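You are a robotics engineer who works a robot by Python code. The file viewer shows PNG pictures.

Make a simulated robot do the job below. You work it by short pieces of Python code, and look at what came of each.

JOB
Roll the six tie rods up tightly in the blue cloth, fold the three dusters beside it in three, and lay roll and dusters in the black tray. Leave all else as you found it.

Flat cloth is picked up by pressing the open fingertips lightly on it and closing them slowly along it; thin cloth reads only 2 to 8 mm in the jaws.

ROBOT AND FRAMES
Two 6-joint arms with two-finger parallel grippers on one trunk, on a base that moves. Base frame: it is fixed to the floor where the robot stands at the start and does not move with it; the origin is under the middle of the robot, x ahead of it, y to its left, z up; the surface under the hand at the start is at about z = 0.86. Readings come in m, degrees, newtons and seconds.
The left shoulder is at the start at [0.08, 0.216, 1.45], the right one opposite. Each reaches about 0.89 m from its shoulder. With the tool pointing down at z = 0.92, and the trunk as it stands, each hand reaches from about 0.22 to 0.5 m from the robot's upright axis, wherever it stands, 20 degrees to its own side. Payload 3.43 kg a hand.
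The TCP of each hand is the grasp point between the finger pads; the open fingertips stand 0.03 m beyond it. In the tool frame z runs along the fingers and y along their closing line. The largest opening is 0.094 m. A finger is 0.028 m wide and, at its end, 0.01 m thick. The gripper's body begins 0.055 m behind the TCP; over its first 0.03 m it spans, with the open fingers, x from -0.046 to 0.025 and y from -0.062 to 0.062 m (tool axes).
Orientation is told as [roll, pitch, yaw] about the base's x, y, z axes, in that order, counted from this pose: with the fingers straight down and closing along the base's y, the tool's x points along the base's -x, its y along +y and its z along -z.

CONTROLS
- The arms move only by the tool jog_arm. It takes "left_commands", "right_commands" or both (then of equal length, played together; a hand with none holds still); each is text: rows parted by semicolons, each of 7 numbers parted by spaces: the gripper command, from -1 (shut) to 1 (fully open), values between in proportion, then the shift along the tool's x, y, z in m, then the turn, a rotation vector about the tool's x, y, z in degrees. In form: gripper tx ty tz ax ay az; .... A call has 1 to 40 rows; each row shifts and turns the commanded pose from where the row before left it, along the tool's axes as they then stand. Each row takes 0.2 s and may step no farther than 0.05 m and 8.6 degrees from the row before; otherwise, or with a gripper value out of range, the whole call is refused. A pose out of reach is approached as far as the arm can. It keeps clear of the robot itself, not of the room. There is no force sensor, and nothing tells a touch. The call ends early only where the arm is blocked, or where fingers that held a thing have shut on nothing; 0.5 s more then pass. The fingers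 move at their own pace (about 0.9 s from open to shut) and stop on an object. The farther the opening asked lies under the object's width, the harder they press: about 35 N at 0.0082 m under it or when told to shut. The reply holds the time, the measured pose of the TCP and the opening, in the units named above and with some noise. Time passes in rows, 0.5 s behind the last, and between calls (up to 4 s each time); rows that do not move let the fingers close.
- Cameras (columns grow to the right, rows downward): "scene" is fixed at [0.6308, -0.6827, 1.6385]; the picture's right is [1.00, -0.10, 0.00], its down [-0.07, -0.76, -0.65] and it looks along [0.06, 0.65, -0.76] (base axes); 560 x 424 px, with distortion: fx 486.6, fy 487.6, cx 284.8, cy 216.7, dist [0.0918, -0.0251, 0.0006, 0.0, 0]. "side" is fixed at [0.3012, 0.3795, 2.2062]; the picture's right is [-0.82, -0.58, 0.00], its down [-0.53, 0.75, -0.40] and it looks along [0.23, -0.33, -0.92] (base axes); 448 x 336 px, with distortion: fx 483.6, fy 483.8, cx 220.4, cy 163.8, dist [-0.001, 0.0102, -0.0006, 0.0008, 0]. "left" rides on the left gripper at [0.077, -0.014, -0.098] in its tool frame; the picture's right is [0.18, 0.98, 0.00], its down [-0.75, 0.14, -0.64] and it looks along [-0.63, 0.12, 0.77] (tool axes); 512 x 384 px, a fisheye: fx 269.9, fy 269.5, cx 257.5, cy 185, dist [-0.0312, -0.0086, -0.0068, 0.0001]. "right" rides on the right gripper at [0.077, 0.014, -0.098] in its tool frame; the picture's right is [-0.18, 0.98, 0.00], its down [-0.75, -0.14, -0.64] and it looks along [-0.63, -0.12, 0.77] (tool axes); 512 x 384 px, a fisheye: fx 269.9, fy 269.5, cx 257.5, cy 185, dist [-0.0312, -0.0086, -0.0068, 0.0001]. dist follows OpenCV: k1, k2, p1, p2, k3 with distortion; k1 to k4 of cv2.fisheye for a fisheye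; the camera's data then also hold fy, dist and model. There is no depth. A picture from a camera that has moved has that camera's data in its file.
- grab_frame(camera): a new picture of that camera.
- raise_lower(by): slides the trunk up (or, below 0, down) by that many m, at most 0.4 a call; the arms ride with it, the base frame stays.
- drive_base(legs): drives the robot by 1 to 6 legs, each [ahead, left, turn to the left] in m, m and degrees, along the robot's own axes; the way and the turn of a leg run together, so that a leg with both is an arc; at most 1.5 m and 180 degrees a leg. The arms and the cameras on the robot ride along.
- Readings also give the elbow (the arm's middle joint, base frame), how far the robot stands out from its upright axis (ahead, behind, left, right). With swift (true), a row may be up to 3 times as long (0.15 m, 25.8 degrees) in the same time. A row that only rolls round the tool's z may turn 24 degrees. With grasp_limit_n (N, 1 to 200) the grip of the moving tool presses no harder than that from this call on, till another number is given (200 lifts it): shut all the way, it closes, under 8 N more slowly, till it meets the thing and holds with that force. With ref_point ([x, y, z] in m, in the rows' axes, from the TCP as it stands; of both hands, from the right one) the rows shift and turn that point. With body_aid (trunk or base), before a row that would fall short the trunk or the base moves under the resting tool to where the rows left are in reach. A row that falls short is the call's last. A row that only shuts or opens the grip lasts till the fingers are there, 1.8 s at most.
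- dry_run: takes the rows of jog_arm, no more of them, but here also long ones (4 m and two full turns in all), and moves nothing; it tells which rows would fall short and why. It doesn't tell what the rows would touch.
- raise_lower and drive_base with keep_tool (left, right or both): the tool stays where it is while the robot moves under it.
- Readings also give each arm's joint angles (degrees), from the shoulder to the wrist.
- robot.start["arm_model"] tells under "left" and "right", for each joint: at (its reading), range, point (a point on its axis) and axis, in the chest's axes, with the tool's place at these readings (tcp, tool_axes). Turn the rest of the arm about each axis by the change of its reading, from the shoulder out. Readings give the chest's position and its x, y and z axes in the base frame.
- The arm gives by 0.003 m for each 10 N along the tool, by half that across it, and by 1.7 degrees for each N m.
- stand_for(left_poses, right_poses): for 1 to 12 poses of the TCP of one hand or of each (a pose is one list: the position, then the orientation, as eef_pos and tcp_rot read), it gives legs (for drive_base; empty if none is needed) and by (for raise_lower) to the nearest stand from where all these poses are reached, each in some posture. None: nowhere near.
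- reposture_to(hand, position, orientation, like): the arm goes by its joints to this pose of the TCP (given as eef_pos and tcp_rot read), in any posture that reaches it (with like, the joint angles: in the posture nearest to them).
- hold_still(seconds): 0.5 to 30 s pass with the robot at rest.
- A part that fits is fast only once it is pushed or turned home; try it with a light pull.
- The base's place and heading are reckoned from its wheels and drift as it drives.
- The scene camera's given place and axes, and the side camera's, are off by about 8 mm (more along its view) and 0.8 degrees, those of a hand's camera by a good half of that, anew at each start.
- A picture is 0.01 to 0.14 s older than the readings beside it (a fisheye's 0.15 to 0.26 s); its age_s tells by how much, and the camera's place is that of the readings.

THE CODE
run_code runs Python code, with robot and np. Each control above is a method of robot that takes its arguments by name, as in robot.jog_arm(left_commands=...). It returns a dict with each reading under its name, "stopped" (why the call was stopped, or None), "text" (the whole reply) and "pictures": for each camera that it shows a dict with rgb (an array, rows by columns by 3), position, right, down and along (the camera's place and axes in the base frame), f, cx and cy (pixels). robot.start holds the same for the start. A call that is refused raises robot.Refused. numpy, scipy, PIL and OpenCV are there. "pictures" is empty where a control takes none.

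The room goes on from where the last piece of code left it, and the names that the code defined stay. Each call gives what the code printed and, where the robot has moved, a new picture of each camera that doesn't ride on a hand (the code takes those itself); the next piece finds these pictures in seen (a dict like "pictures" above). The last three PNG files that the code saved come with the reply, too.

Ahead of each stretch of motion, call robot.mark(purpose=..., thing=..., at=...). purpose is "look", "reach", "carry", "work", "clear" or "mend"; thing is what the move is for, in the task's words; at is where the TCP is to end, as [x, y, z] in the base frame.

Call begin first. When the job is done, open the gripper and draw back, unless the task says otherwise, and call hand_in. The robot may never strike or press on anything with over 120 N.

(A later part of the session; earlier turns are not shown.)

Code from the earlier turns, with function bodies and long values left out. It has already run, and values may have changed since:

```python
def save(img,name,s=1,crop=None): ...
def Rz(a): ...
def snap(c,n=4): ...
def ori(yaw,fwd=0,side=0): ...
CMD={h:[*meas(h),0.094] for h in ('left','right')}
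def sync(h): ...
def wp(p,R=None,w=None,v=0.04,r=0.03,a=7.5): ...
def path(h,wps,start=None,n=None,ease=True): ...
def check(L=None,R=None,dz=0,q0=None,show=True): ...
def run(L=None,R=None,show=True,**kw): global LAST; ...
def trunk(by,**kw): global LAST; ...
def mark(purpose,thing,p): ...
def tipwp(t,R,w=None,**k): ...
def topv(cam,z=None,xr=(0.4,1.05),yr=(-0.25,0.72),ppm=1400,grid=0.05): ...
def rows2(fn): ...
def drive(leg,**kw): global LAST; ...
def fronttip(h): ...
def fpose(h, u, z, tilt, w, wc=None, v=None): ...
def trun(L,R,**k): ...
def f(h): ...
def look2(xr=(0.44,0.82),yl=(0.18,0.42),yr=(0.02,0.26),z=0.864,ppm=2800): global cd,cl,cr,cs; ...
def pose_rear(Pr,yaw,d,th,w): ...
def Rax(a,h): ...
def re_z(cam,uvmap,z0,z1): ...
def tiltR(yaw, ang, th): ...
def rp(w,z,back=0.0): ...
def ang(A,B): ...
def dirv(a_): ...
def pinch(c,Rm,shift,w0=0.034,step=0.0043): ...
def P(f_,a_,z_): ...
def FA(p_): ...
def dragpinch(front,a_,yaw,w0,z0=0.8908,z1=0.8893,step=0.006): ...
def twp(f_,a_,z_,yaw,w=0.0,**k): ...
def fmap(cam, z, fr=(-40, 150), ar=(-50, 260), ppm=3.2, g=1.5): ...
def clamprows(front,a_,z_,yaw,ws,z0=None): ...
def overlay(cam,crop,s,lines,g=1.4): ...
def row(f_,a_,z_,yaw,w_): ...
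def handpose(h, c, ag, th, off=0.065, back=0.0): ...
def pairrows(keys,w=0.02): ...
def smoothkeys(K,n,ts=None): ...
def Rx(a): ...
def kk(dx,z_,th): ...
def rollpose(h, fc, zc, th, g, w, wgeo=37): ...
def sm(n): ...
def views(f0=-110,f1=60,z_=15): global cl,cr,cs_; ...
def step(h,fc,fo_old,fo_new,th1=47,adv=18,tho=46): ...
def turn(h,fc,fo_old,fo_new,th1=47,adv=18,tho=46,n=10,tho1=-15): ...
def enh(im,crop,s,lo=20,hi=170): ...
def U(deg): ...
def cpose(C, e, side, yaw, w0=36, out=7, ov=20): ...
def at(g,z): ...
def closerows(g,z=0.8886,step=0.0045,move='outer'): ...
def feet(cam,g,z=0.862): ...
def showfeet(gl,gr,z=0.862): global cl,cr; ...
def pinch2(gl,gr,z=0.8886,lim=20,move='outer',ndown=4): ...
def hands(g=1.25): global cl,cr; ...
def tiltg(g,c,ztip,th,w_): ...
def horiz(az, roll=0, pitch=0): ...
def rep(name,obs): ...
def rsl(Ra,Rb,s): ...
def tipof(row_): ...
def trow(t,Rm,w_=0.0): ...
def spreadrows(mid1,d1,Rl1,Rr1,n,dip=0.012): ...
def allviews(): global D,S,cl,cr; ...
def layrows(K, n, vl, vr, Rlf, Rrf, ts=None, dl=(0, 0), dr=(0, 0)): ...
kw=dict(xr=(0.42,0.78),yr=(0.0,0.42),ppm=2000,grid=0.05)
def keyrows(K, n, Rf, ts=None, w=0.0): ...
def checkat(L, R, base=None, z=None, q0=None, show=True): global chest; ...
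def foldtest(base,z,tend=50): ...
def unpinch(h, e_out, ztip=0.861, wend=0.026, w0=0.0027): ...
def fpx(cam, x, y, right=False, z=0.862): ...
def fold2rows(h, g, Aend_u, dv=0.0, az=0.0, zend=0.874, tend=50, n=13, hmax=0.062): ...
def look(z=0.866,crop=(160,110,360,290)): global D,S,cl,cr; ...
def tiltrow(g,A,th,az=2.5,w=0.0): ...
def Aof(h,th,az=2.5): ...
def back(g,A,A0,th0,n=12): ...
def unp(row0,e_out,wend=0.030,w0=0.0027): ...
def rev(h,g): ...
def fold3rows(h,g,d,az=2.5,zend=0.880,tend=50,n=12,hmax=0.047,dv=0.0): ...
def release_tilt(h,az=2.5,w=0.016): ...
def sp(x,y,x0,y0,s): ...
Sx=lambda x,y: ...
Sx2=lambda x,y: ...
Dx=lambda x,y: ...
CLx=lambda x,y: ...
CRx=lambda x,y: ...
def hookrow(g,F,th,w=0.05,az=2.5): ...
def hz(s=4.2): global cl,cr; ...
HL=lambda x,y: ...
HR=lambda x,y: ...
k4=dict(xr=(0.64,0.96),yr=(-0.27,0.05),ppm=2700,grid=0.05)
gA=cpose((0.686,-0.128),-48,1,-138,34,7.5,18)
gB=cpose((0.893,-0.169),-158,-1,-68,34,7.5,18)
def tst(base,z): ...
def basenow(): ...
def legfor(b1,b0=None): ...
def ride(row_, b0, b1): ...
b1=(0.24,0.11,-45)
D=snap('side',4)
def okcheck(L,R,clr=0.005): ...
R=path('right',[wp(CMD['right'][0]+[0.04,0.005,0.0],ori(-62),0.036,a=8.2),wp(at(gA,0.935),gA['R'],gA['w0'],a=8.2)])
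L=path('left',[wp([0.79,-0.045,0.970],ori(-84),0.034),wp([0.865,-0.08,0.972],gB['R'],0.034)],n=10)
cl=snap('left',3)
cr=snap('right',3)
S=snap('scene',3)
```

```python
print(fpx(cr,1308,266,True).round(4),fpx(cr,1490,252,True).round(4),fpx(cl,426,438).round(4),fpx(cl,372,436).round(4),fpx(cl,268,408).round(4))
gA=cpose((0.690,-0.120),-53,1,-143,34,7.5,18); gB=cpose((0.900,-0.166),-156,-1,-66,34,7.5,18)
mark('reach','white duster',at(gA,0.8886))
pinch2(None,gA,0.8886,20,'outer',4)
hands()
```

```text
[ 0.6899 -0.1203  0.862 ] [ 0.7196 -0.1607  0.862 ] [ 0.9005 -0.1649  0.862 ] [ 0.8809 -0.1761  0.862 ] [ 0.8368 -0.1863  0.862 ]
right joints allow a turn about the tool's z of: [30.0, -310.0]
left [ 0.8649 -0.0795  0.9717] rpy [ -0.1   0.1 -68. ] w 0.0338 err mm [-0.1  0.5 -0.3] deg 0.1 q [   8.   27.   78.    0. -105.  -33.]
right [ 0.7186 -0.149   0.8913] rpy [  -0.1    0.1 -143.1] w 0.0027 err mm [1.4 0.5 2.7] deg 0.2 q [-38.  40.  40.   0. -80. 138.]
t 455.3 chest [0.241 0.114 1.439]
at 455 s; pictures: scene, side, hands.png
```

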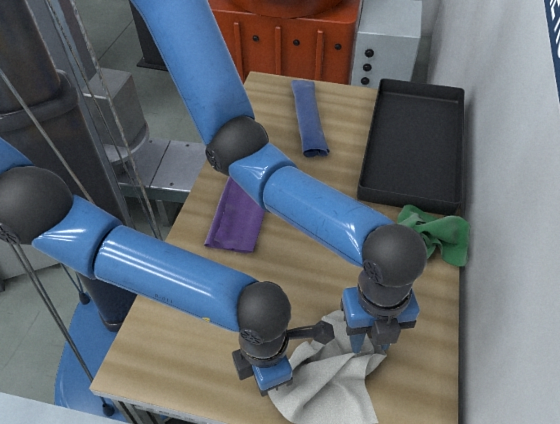

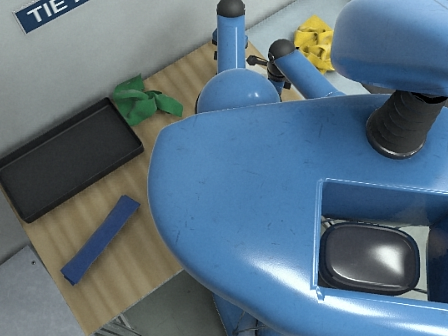

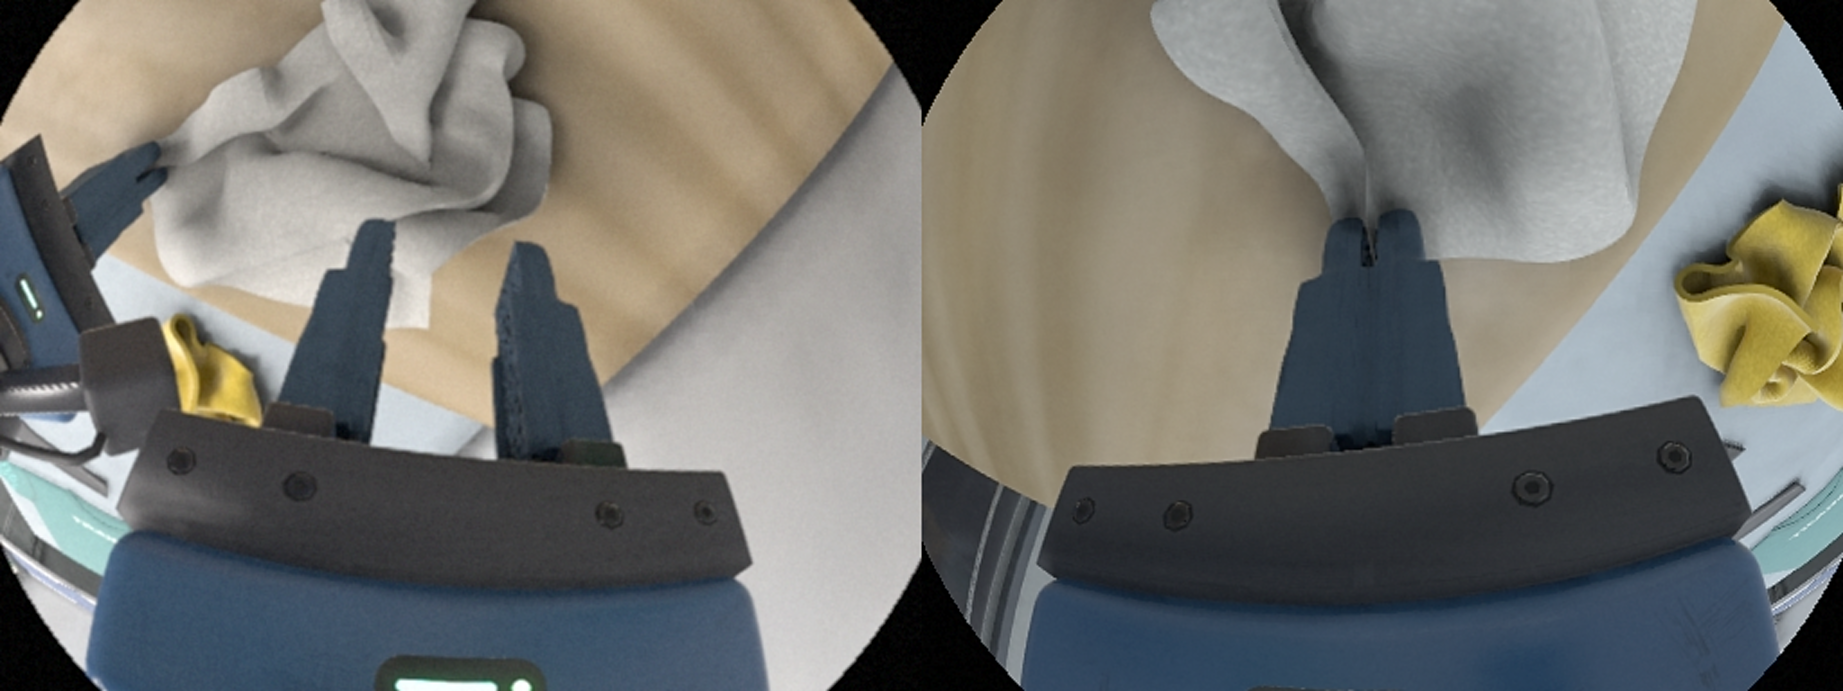

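```python
Rr=Rz(15)@ori(-130,22)
R=path('right',[tipwp([0.698,-0.152,0.880],Rr,0.0,a=8.2)],n=6)
L=path('left',[wp([0.872,-0.15,0.965],gB['R'],0.034),wp(at(gB,0.928),gB['R'],0.034)],n=7)
L2=L+[[at(gB,0.8886),gB['R'],0.034],[at(gB,0.8886)+U(-156)*0.016,gB['R'],0.0]]
okcheck(L2,R)
mark('reach','white duster',at(gB,0.8886))
run(L,R)
cl=snap('left',3); cr=snap('right',3)
save(np.hstack([feet(cl,gB),feet(cr,gB)]),'hands.png')
```

```text
left n 9 margins [100.  79.  28. 164.  11. 140.] bad [] maxstep 15 q end [ -1.  42.  35.  -0. -78. -22.]
right n 9 margins [ 69.  84.  44. 155.  34.  37.] bad [] maxstep 10 q end [-34.  18.  77.   9. -75. 105.]
arm clearance 0.029 at row 0
left joints allow a turn about the tool's z of: [140.0, -190.0]
right joints allow a turn about the tool's z of: [60.0, -270.0]
left [ 0.8762 -0.1725  0.9272] rpy [  0.    0.2 -65.8] w 0.0338 err mm [ 0.2 -0.1 -0.8] deg 0.3 q [  1.  41.  45.  -0. -86. -24.]
right [ 0.6876 -0.1551  0.9083] rpy [  17.    13.8 -112.8] w 0.0027 err mm [ 0.5 -0.2  0.5] deg 0.3 q [-34.  18.  77.   9. -76. 105.]
t 457.2 chest [0.242 0.113 1.439]
at 457 s; pictures: scene, side, hands.png
```

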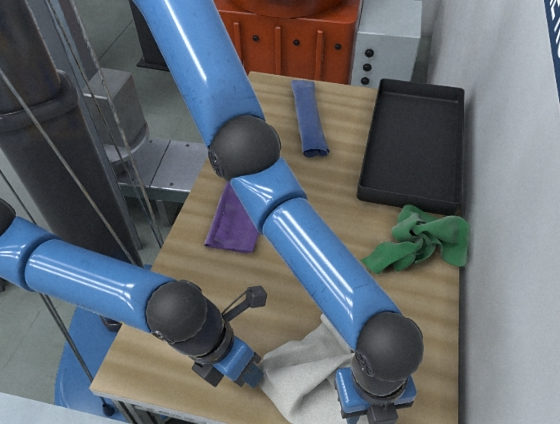

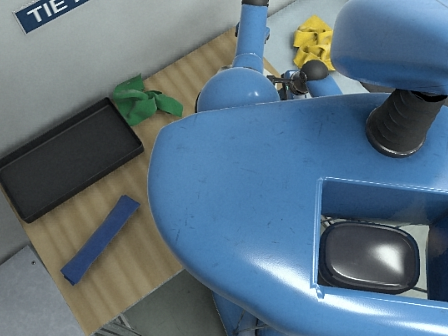

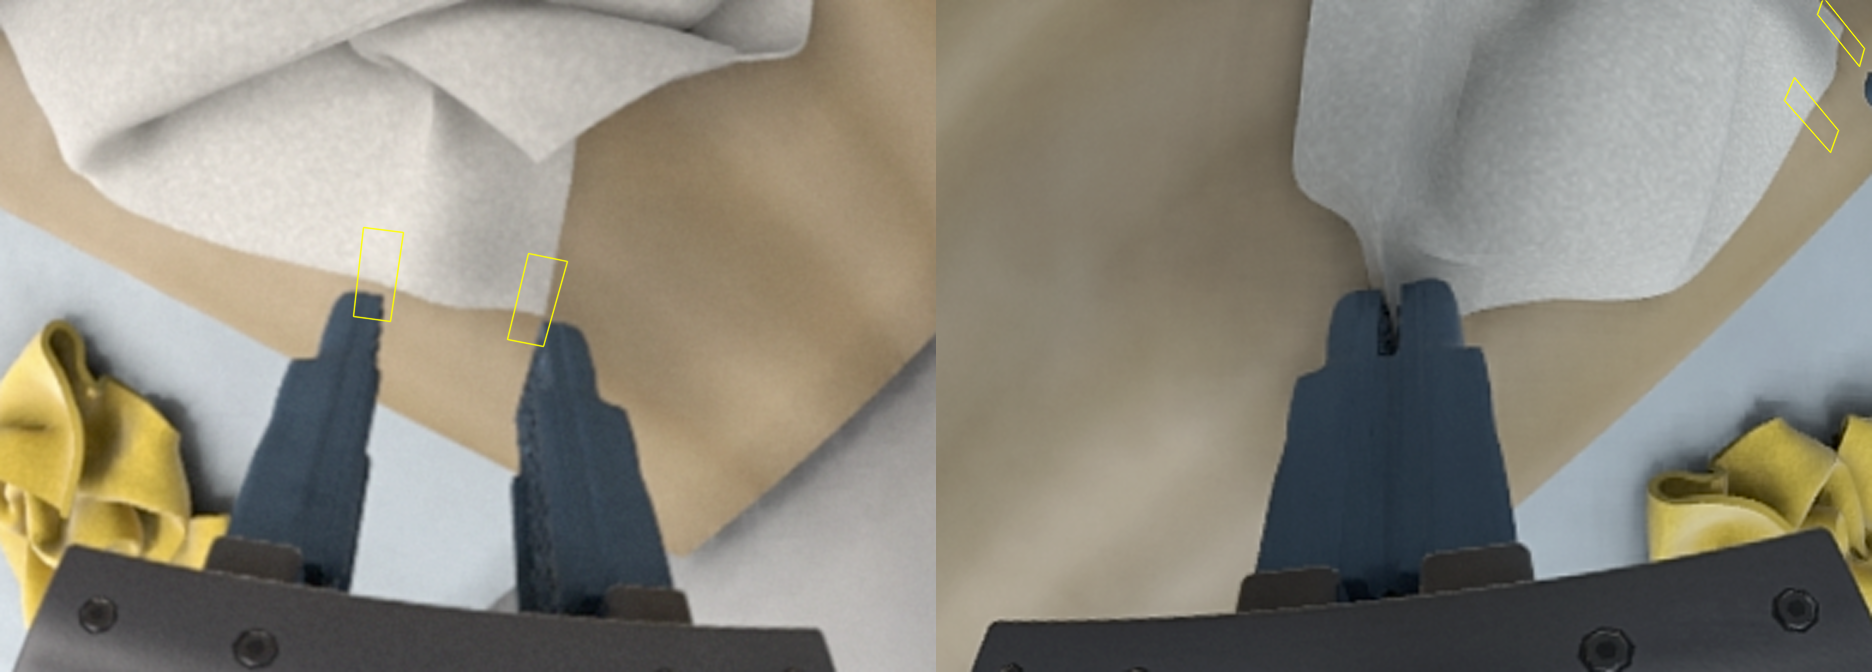

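```python
pinch2(gB,None,0.8886,20,'outer',3)
hands()
print(tipof(CMD['left']),tipof(CMD['right']),np.linalg.norm(tipof(CMD['left'])-tipof(CMD['right'])))
```

```text
left joints allow a turn about the tool's z of: [150.0, -190.0]
left [ 0.8643 -0.179   0.8916] rpy [  0.   -0.1 -65.8] w 0.0027 err mm [ 2.4 -0.4  3. ] deg 0.2 q [ -0.  42.  36.   0. -78. -22.]
right [ 0.687  -0.1549  0.9086] rpy [  17.1   13.8 -112.8] w 0.0027 err mm [-0.1 -0.   0.8] deg 0.2 q [-34.  18.  77.   9. -76. 105.]
t 460.5 chest [0.241 0.114 1.439]
[ 0.8618 -0.1786  0.8586] [ 0.698 -0.152  0.88 ] 0.16735294122982727
at 461 s; pictures: scene, side, hands.png
```

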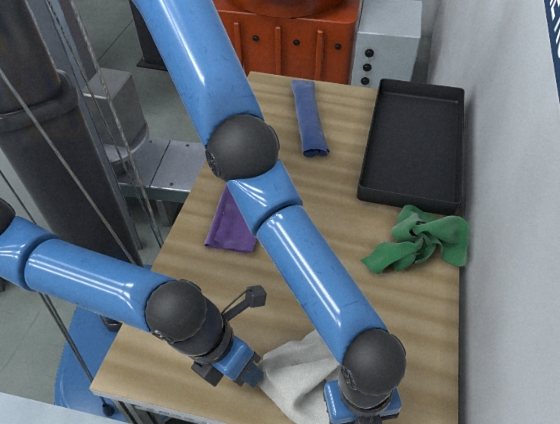

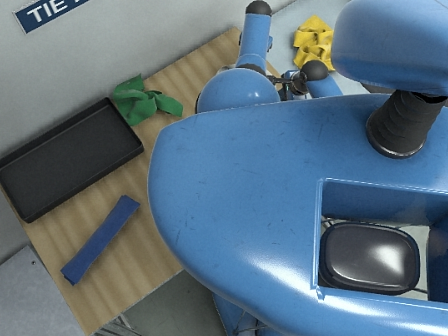

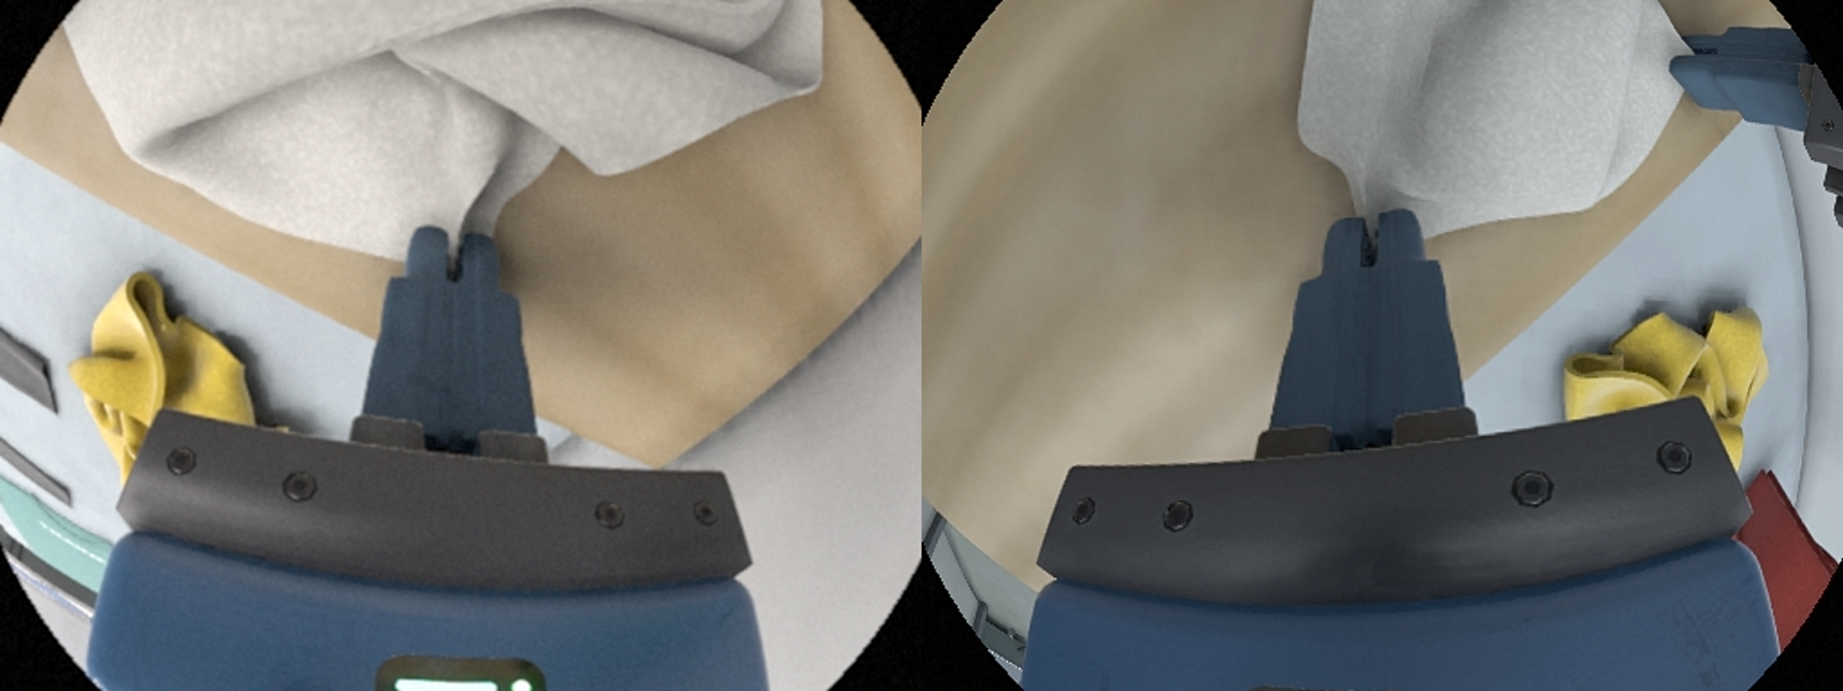

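```python
def pairto(mid1,az1,d1,tilt1,n,zlead=0.25,rotlag=0.0,Rl1=None,Rr1=None):
    tl,tr=tipof(CMD['left']),tipof(CMD['right']); m0=(tl+tr)/2; dd=tl-tr; d0=np.linalg.norm(dd[:2]); az0=np.degrees(np.arctan2(dd[1],dd[0]))-90
    R1=Rz(az1)@ori(0,tilt1); Rl1=R1 if Rl1 is None else Rl1; Rr1=R1 if Rr1 is None else Rr1; L=[];R=[]; mid1=np.array(mid1,float)
    for s in sm(n):
        sz_=s+zlead*s*(1-s); sr=s-rotlag*s*(1-s)
        m_=m0+(mid1-m0)*[sr,sr,sz_]; e=U(az0+(az1-az0)*sr+90)*(d0+(d1-d0)*s)/2+[0,0,dd[2]/2*(1-s)]
        L.append(trow(m_+e,rsl(CMD['left'][1],Rl1,s))); R.append(trow(m_-e,rsl(CMD['right'][1],Rr1,s)))
    return L,R
L,R=pairto([0.765,-0.085,1.175],-45,0.175,55,16,0.2,0.2)
print(max(ang(a[1],b[1]) for X in (L,R) for a,b in zip(X,X[1:])),max(np.linalg.norm(a[0]-b[0]) for X in (L,R) for a,b in zip(X,X[1:])))
q=check(L,R)
b2=(0.14,0.085,-20)
checkat(L[-1:],R[-1:],b2,None,q)
```

```text
6.751053477070199 0.026914740231422037
left n 16 margins [ 87.  67.   5. 146.  19. 150.] bad [] maxstep 11 q end [ 20.   1. 142.  18. -90. -13.]
right n 16 margins [ 52.  84.  35. 121.  16.  68.] bad [] maxstep 6 q end [-55.  22. 112. -43. -94.  37.]
arm clearance 0.020 at row 4
left n 1 margins [107.  88.  36. 144.  33. 154.] bad [] maxstep 0 q end [ -0.  22. 111.  20. -82. -18.]
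right n 1 margins [ 70.  91.  40. 117.  19. 130.] bad [] maxstep 0 q end [-37.  25. 107. -47. -96.  42.]
arm clearance 0.035 at row 0
at 461 s; pictures: none, as the robot has not moved
```

```python
L,R=pairto([0.782,-0.095,1.175],-45,0.175,54,16,0.2,0.2)
okcheck(L,R)
mark('work','white duster',L[-1][0])
trun(L,R,grasp_limit_n=25)
allviews()
```

```text
left n 16 margins [ 88.  71.   9. 147.  19. 150.] bad [] maxstep 11 q end [ 19.   5. 138.  17. -91. -13.]
right n 16 margins [ 54.  84.  38. 122.  16.  68.] bad [] maxstep 6 q end [-53.  24. 109. -42. -93.  37.]
arm clearance 0.020 at row 4
left joints allow a turn about the tool's z of: [160.0, -180.0]
right joints allow a turn about the tool's z of: [130.0, -200.0]
left [ 0.8272 -0.0166  1.1922] rpy [  0.3 -53.9 -45.5] w 0.0023 err mm [ 0.4 -0.7 -0.4] deg 0.3 q [ 19.   5. 138.  17. -91. -13.]
right [ 0.7035 -0.1406  1.1925] rpy [ -0.1 -54.  -44.8] w 0.0027 err mm [ 0.6 -0.9 -0.1] deg 0.1 q [-53.  24. 109. -42. -93.  37.]
t 464.3 chest [0.241 0.113 1.439]
at 467 s; pictures: scene, side, hands.png, sc.png, d.png
```

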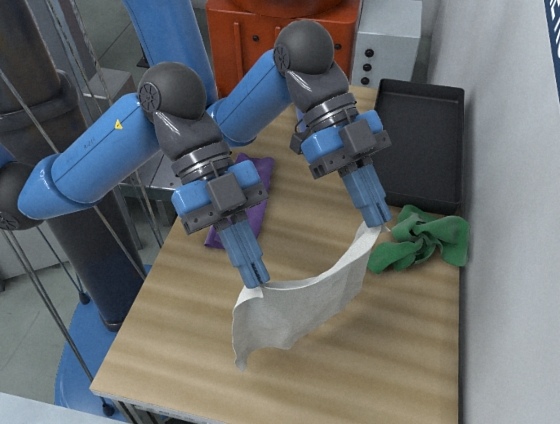

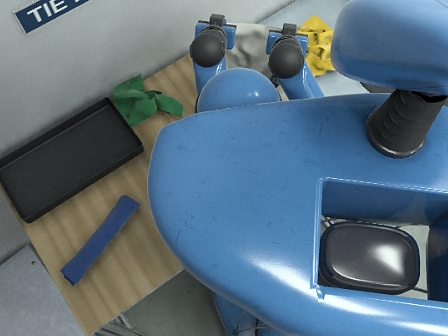

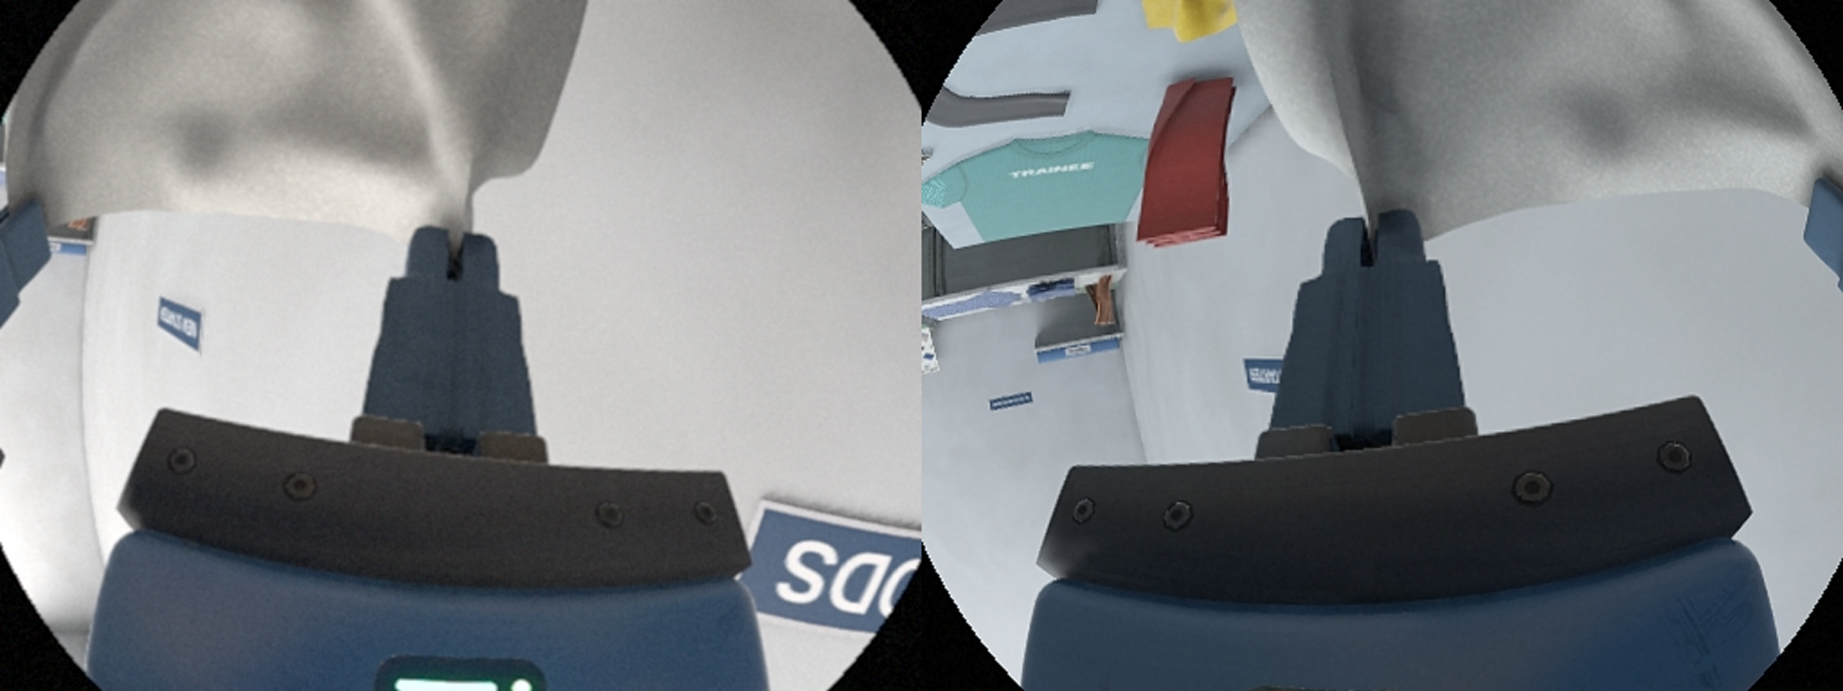

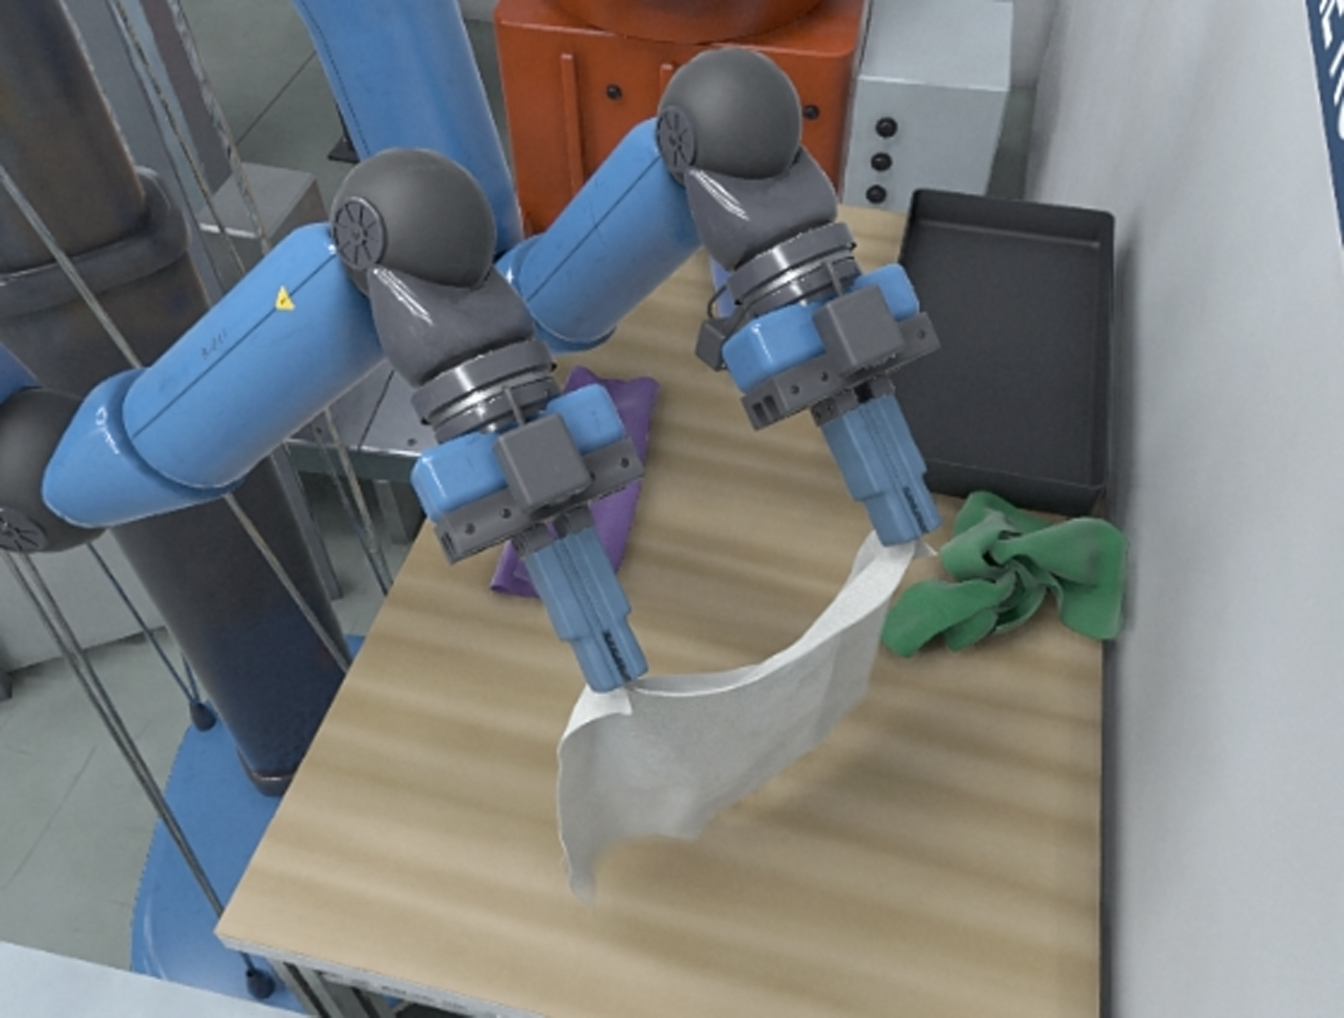

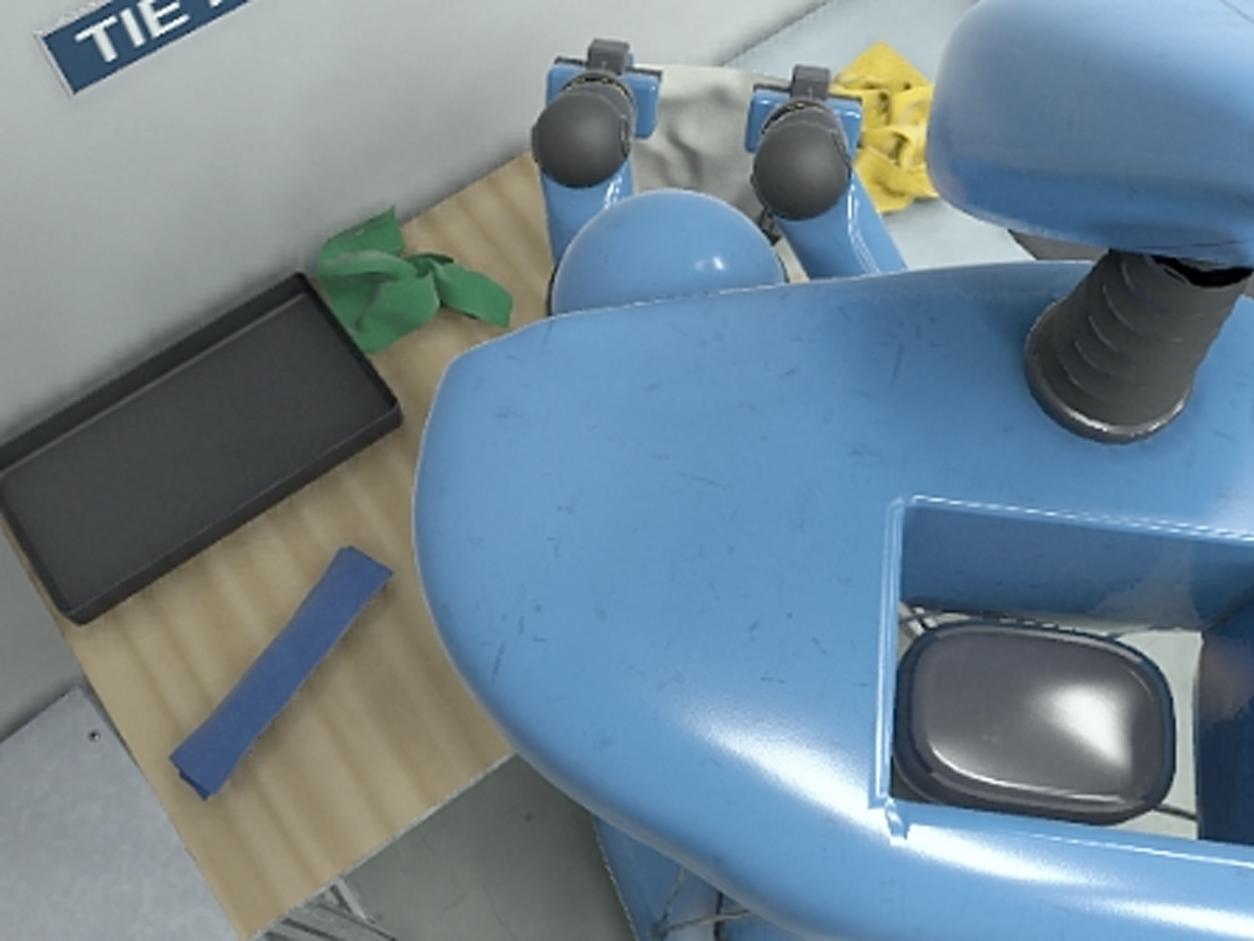

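```python
b2=(0.14,0.095,-20); print(legfor(b2))
mark('work','white duster',CMD['left'][0])
drive(legfor(b2),keep_tool='both')
for h in CMD: sync(h)
print(basenow())
allviews()
```

```text
[-0.07855337363432693, -0.07179330587606546, 22.820807946165758]
left [ 0.8238 -0.0246  1.1915] rpy [ -0.3 -53.9 -45.5] w 0.0023 err mm [-3.  -8.6 -1.1] deg 0.8 q [ -2.  26. 105.  19. -80. -18.]
right [ 0.6981 -0.147   1.1925] rpy [  0.4 -53.8 -45.9] w 0.0027 err mm [-4.8 -7.3 -0.1] deg 0.7 q [-34.  27. 104. -44. -94.  40.]
t 470.8 chest [0.136 0.096 1.439]
(np.float64(0.1352987538318678), np.float64(0.09513092282112132), np.float64(-21.020807946165757))
at 471 s; pictures: scene, side, hands.png, sc.png, d.png
```

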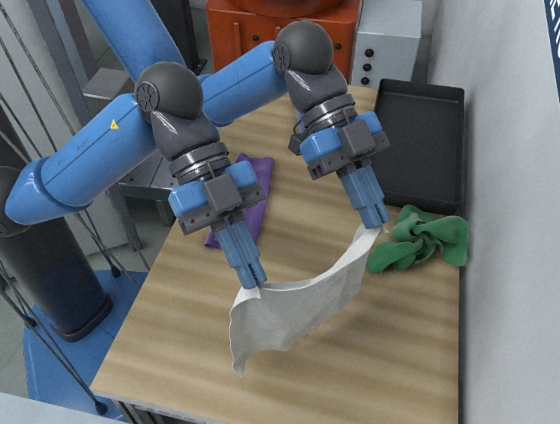

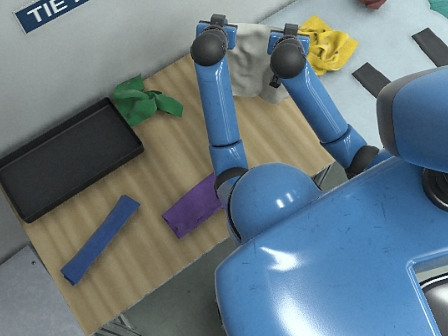

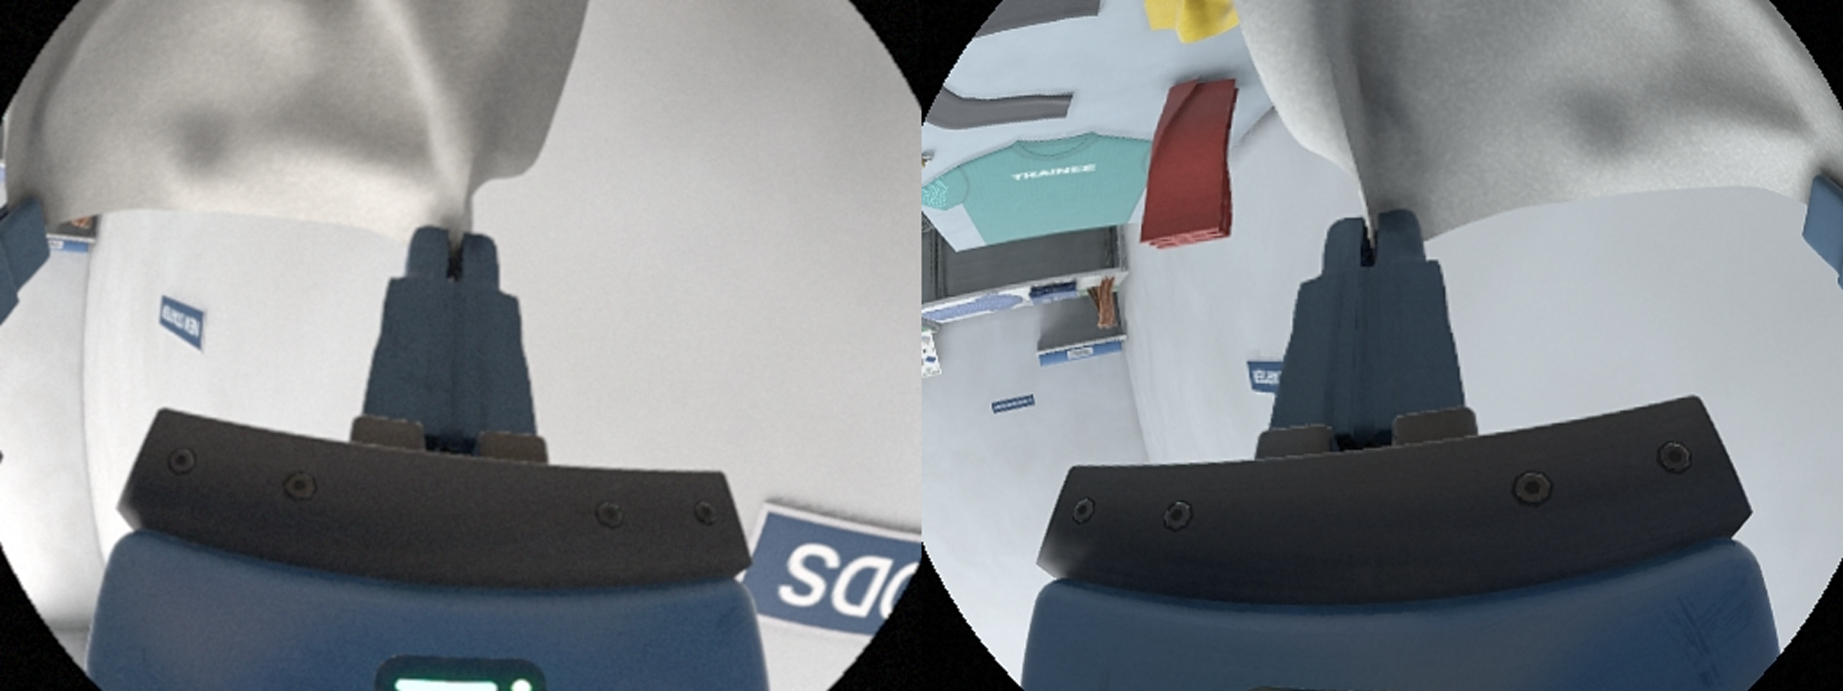

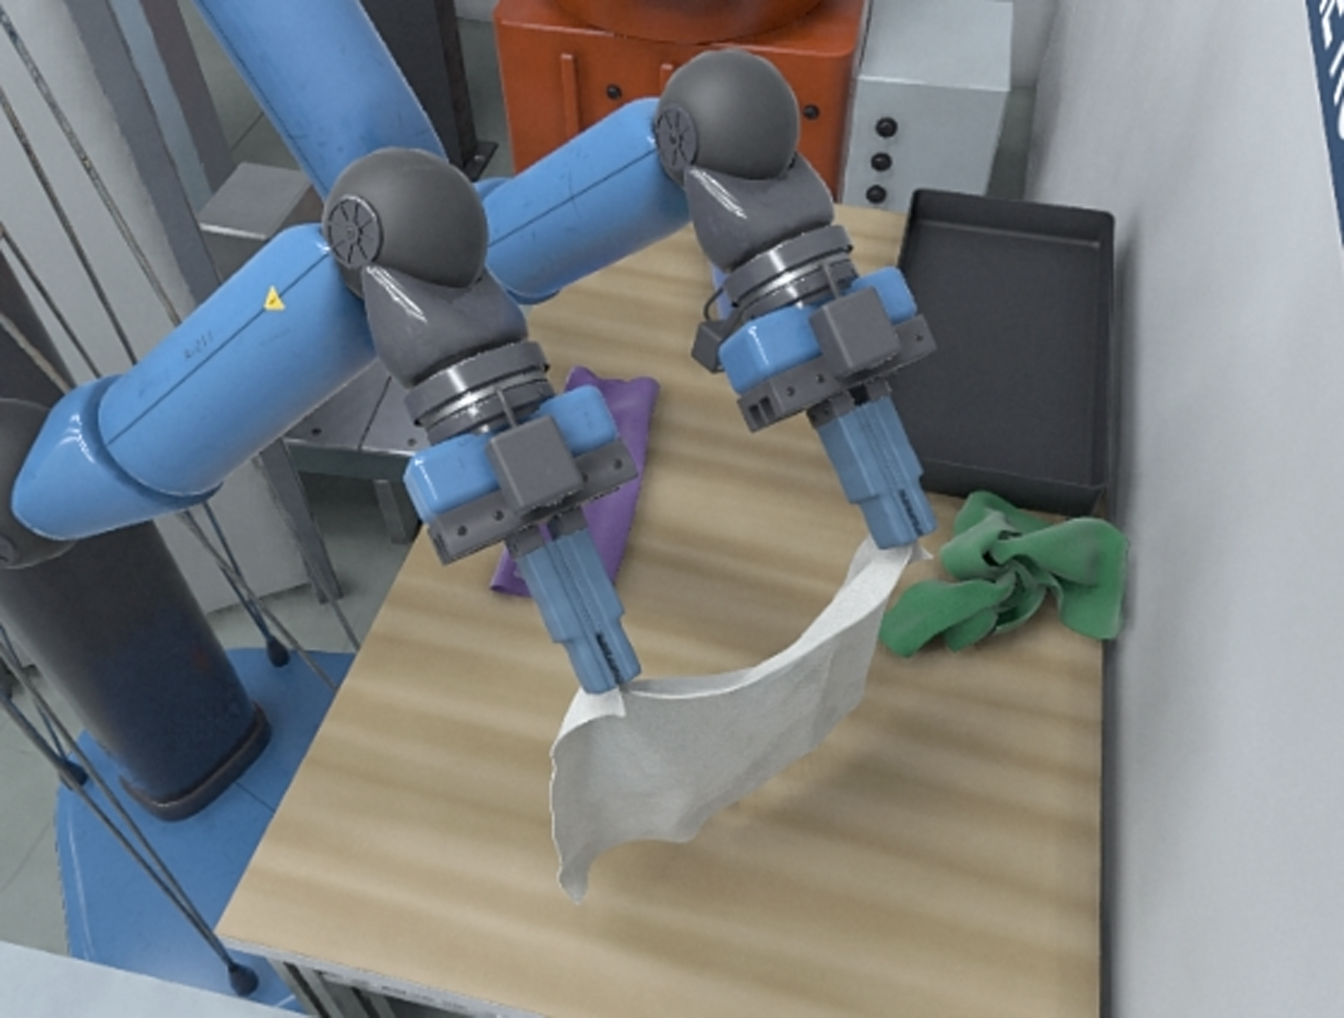

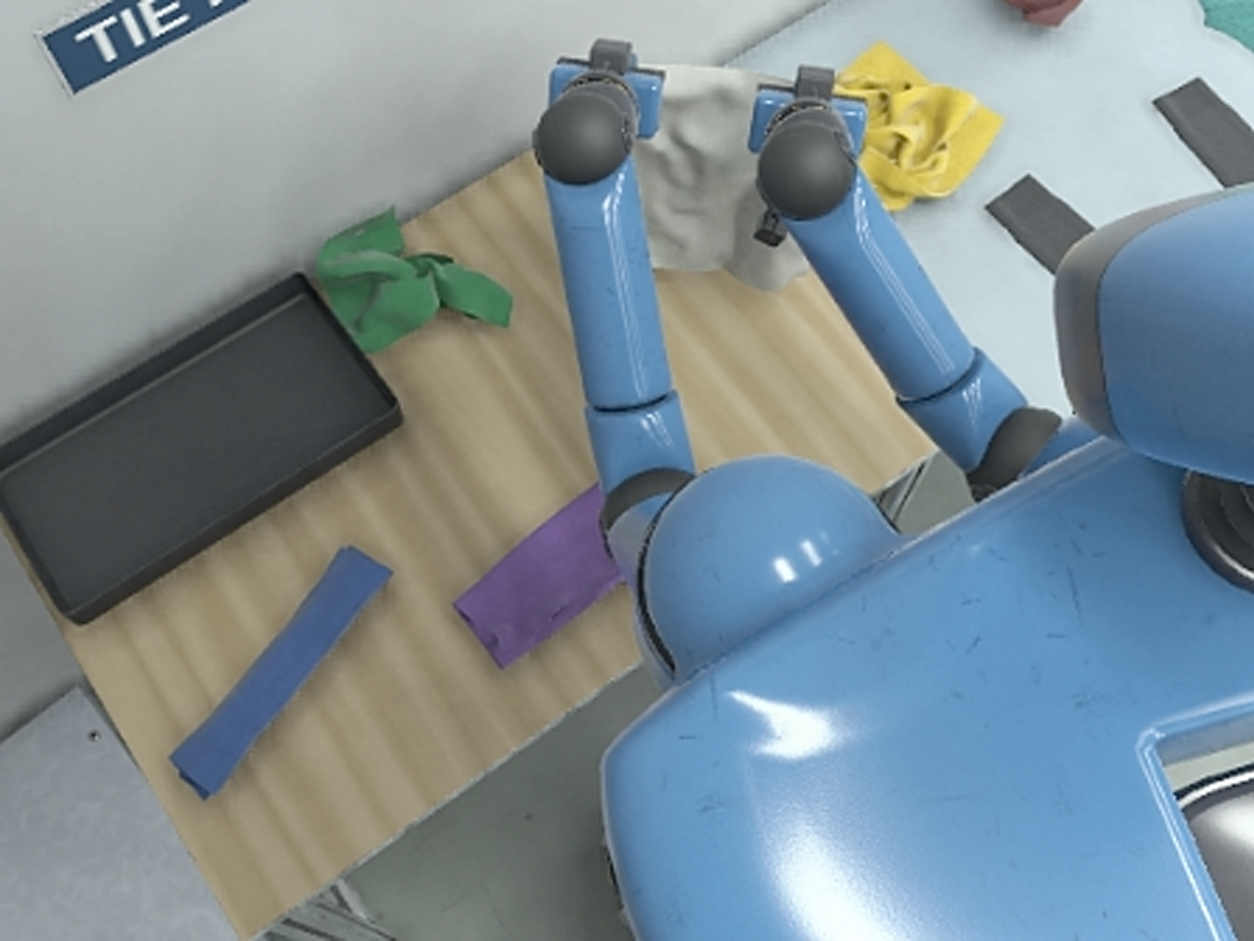

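```python
L,R=pairto([0.735,-0.068,1.168],0,0.186,46,9,0,0)
print(max(ang(a[1],b[1]) for X in (L,R) for a,b in zip(X,X[1:])))
okcheck(L,R)
mark('work','white duster',L[-1][0])
trun(L,R)
allviews()
```

```text
6.172913137813101
left n 9 margins [ 87.  83.  23. 135.  13. 147.] bad [] maxstep 7 q end [ -20.   18.  124.  -29. -102.   25.]
right n 9 margins [ 74.  89.  34. 124.  22. 135.] bad [] maxstep 6 q end [-17.  25. 111.   3. -90.  -2.]
arm clearance 0.037 at row 0
left joints allow a turn about the tool's z of: [190.0, -140.0]
right joints allow a turn about the tool's z of: [170.0, -170.0]
left [0.7123 0.0251 1.1891] rpy [ -0.3 -46.2   0.4] w 0.0027 err mm [-1.1  0.1  0.3] deg 0.3 q [ -20.   17.  124.  -29. -102.   25.]
right [ 0.7128 -0.1614  1.1894] rpy [  0.1 -46.1  -0.1] w 0.0027 err mm [-0.6 -0.4  0.6] deg 0.1 q [-18.  25. 111.   2. -90.  -2.]
t 473.5 chest [0.135 0.095 1.439]
at 474 s; pictures: scene, side, hands.png, sc.png, d.png
```

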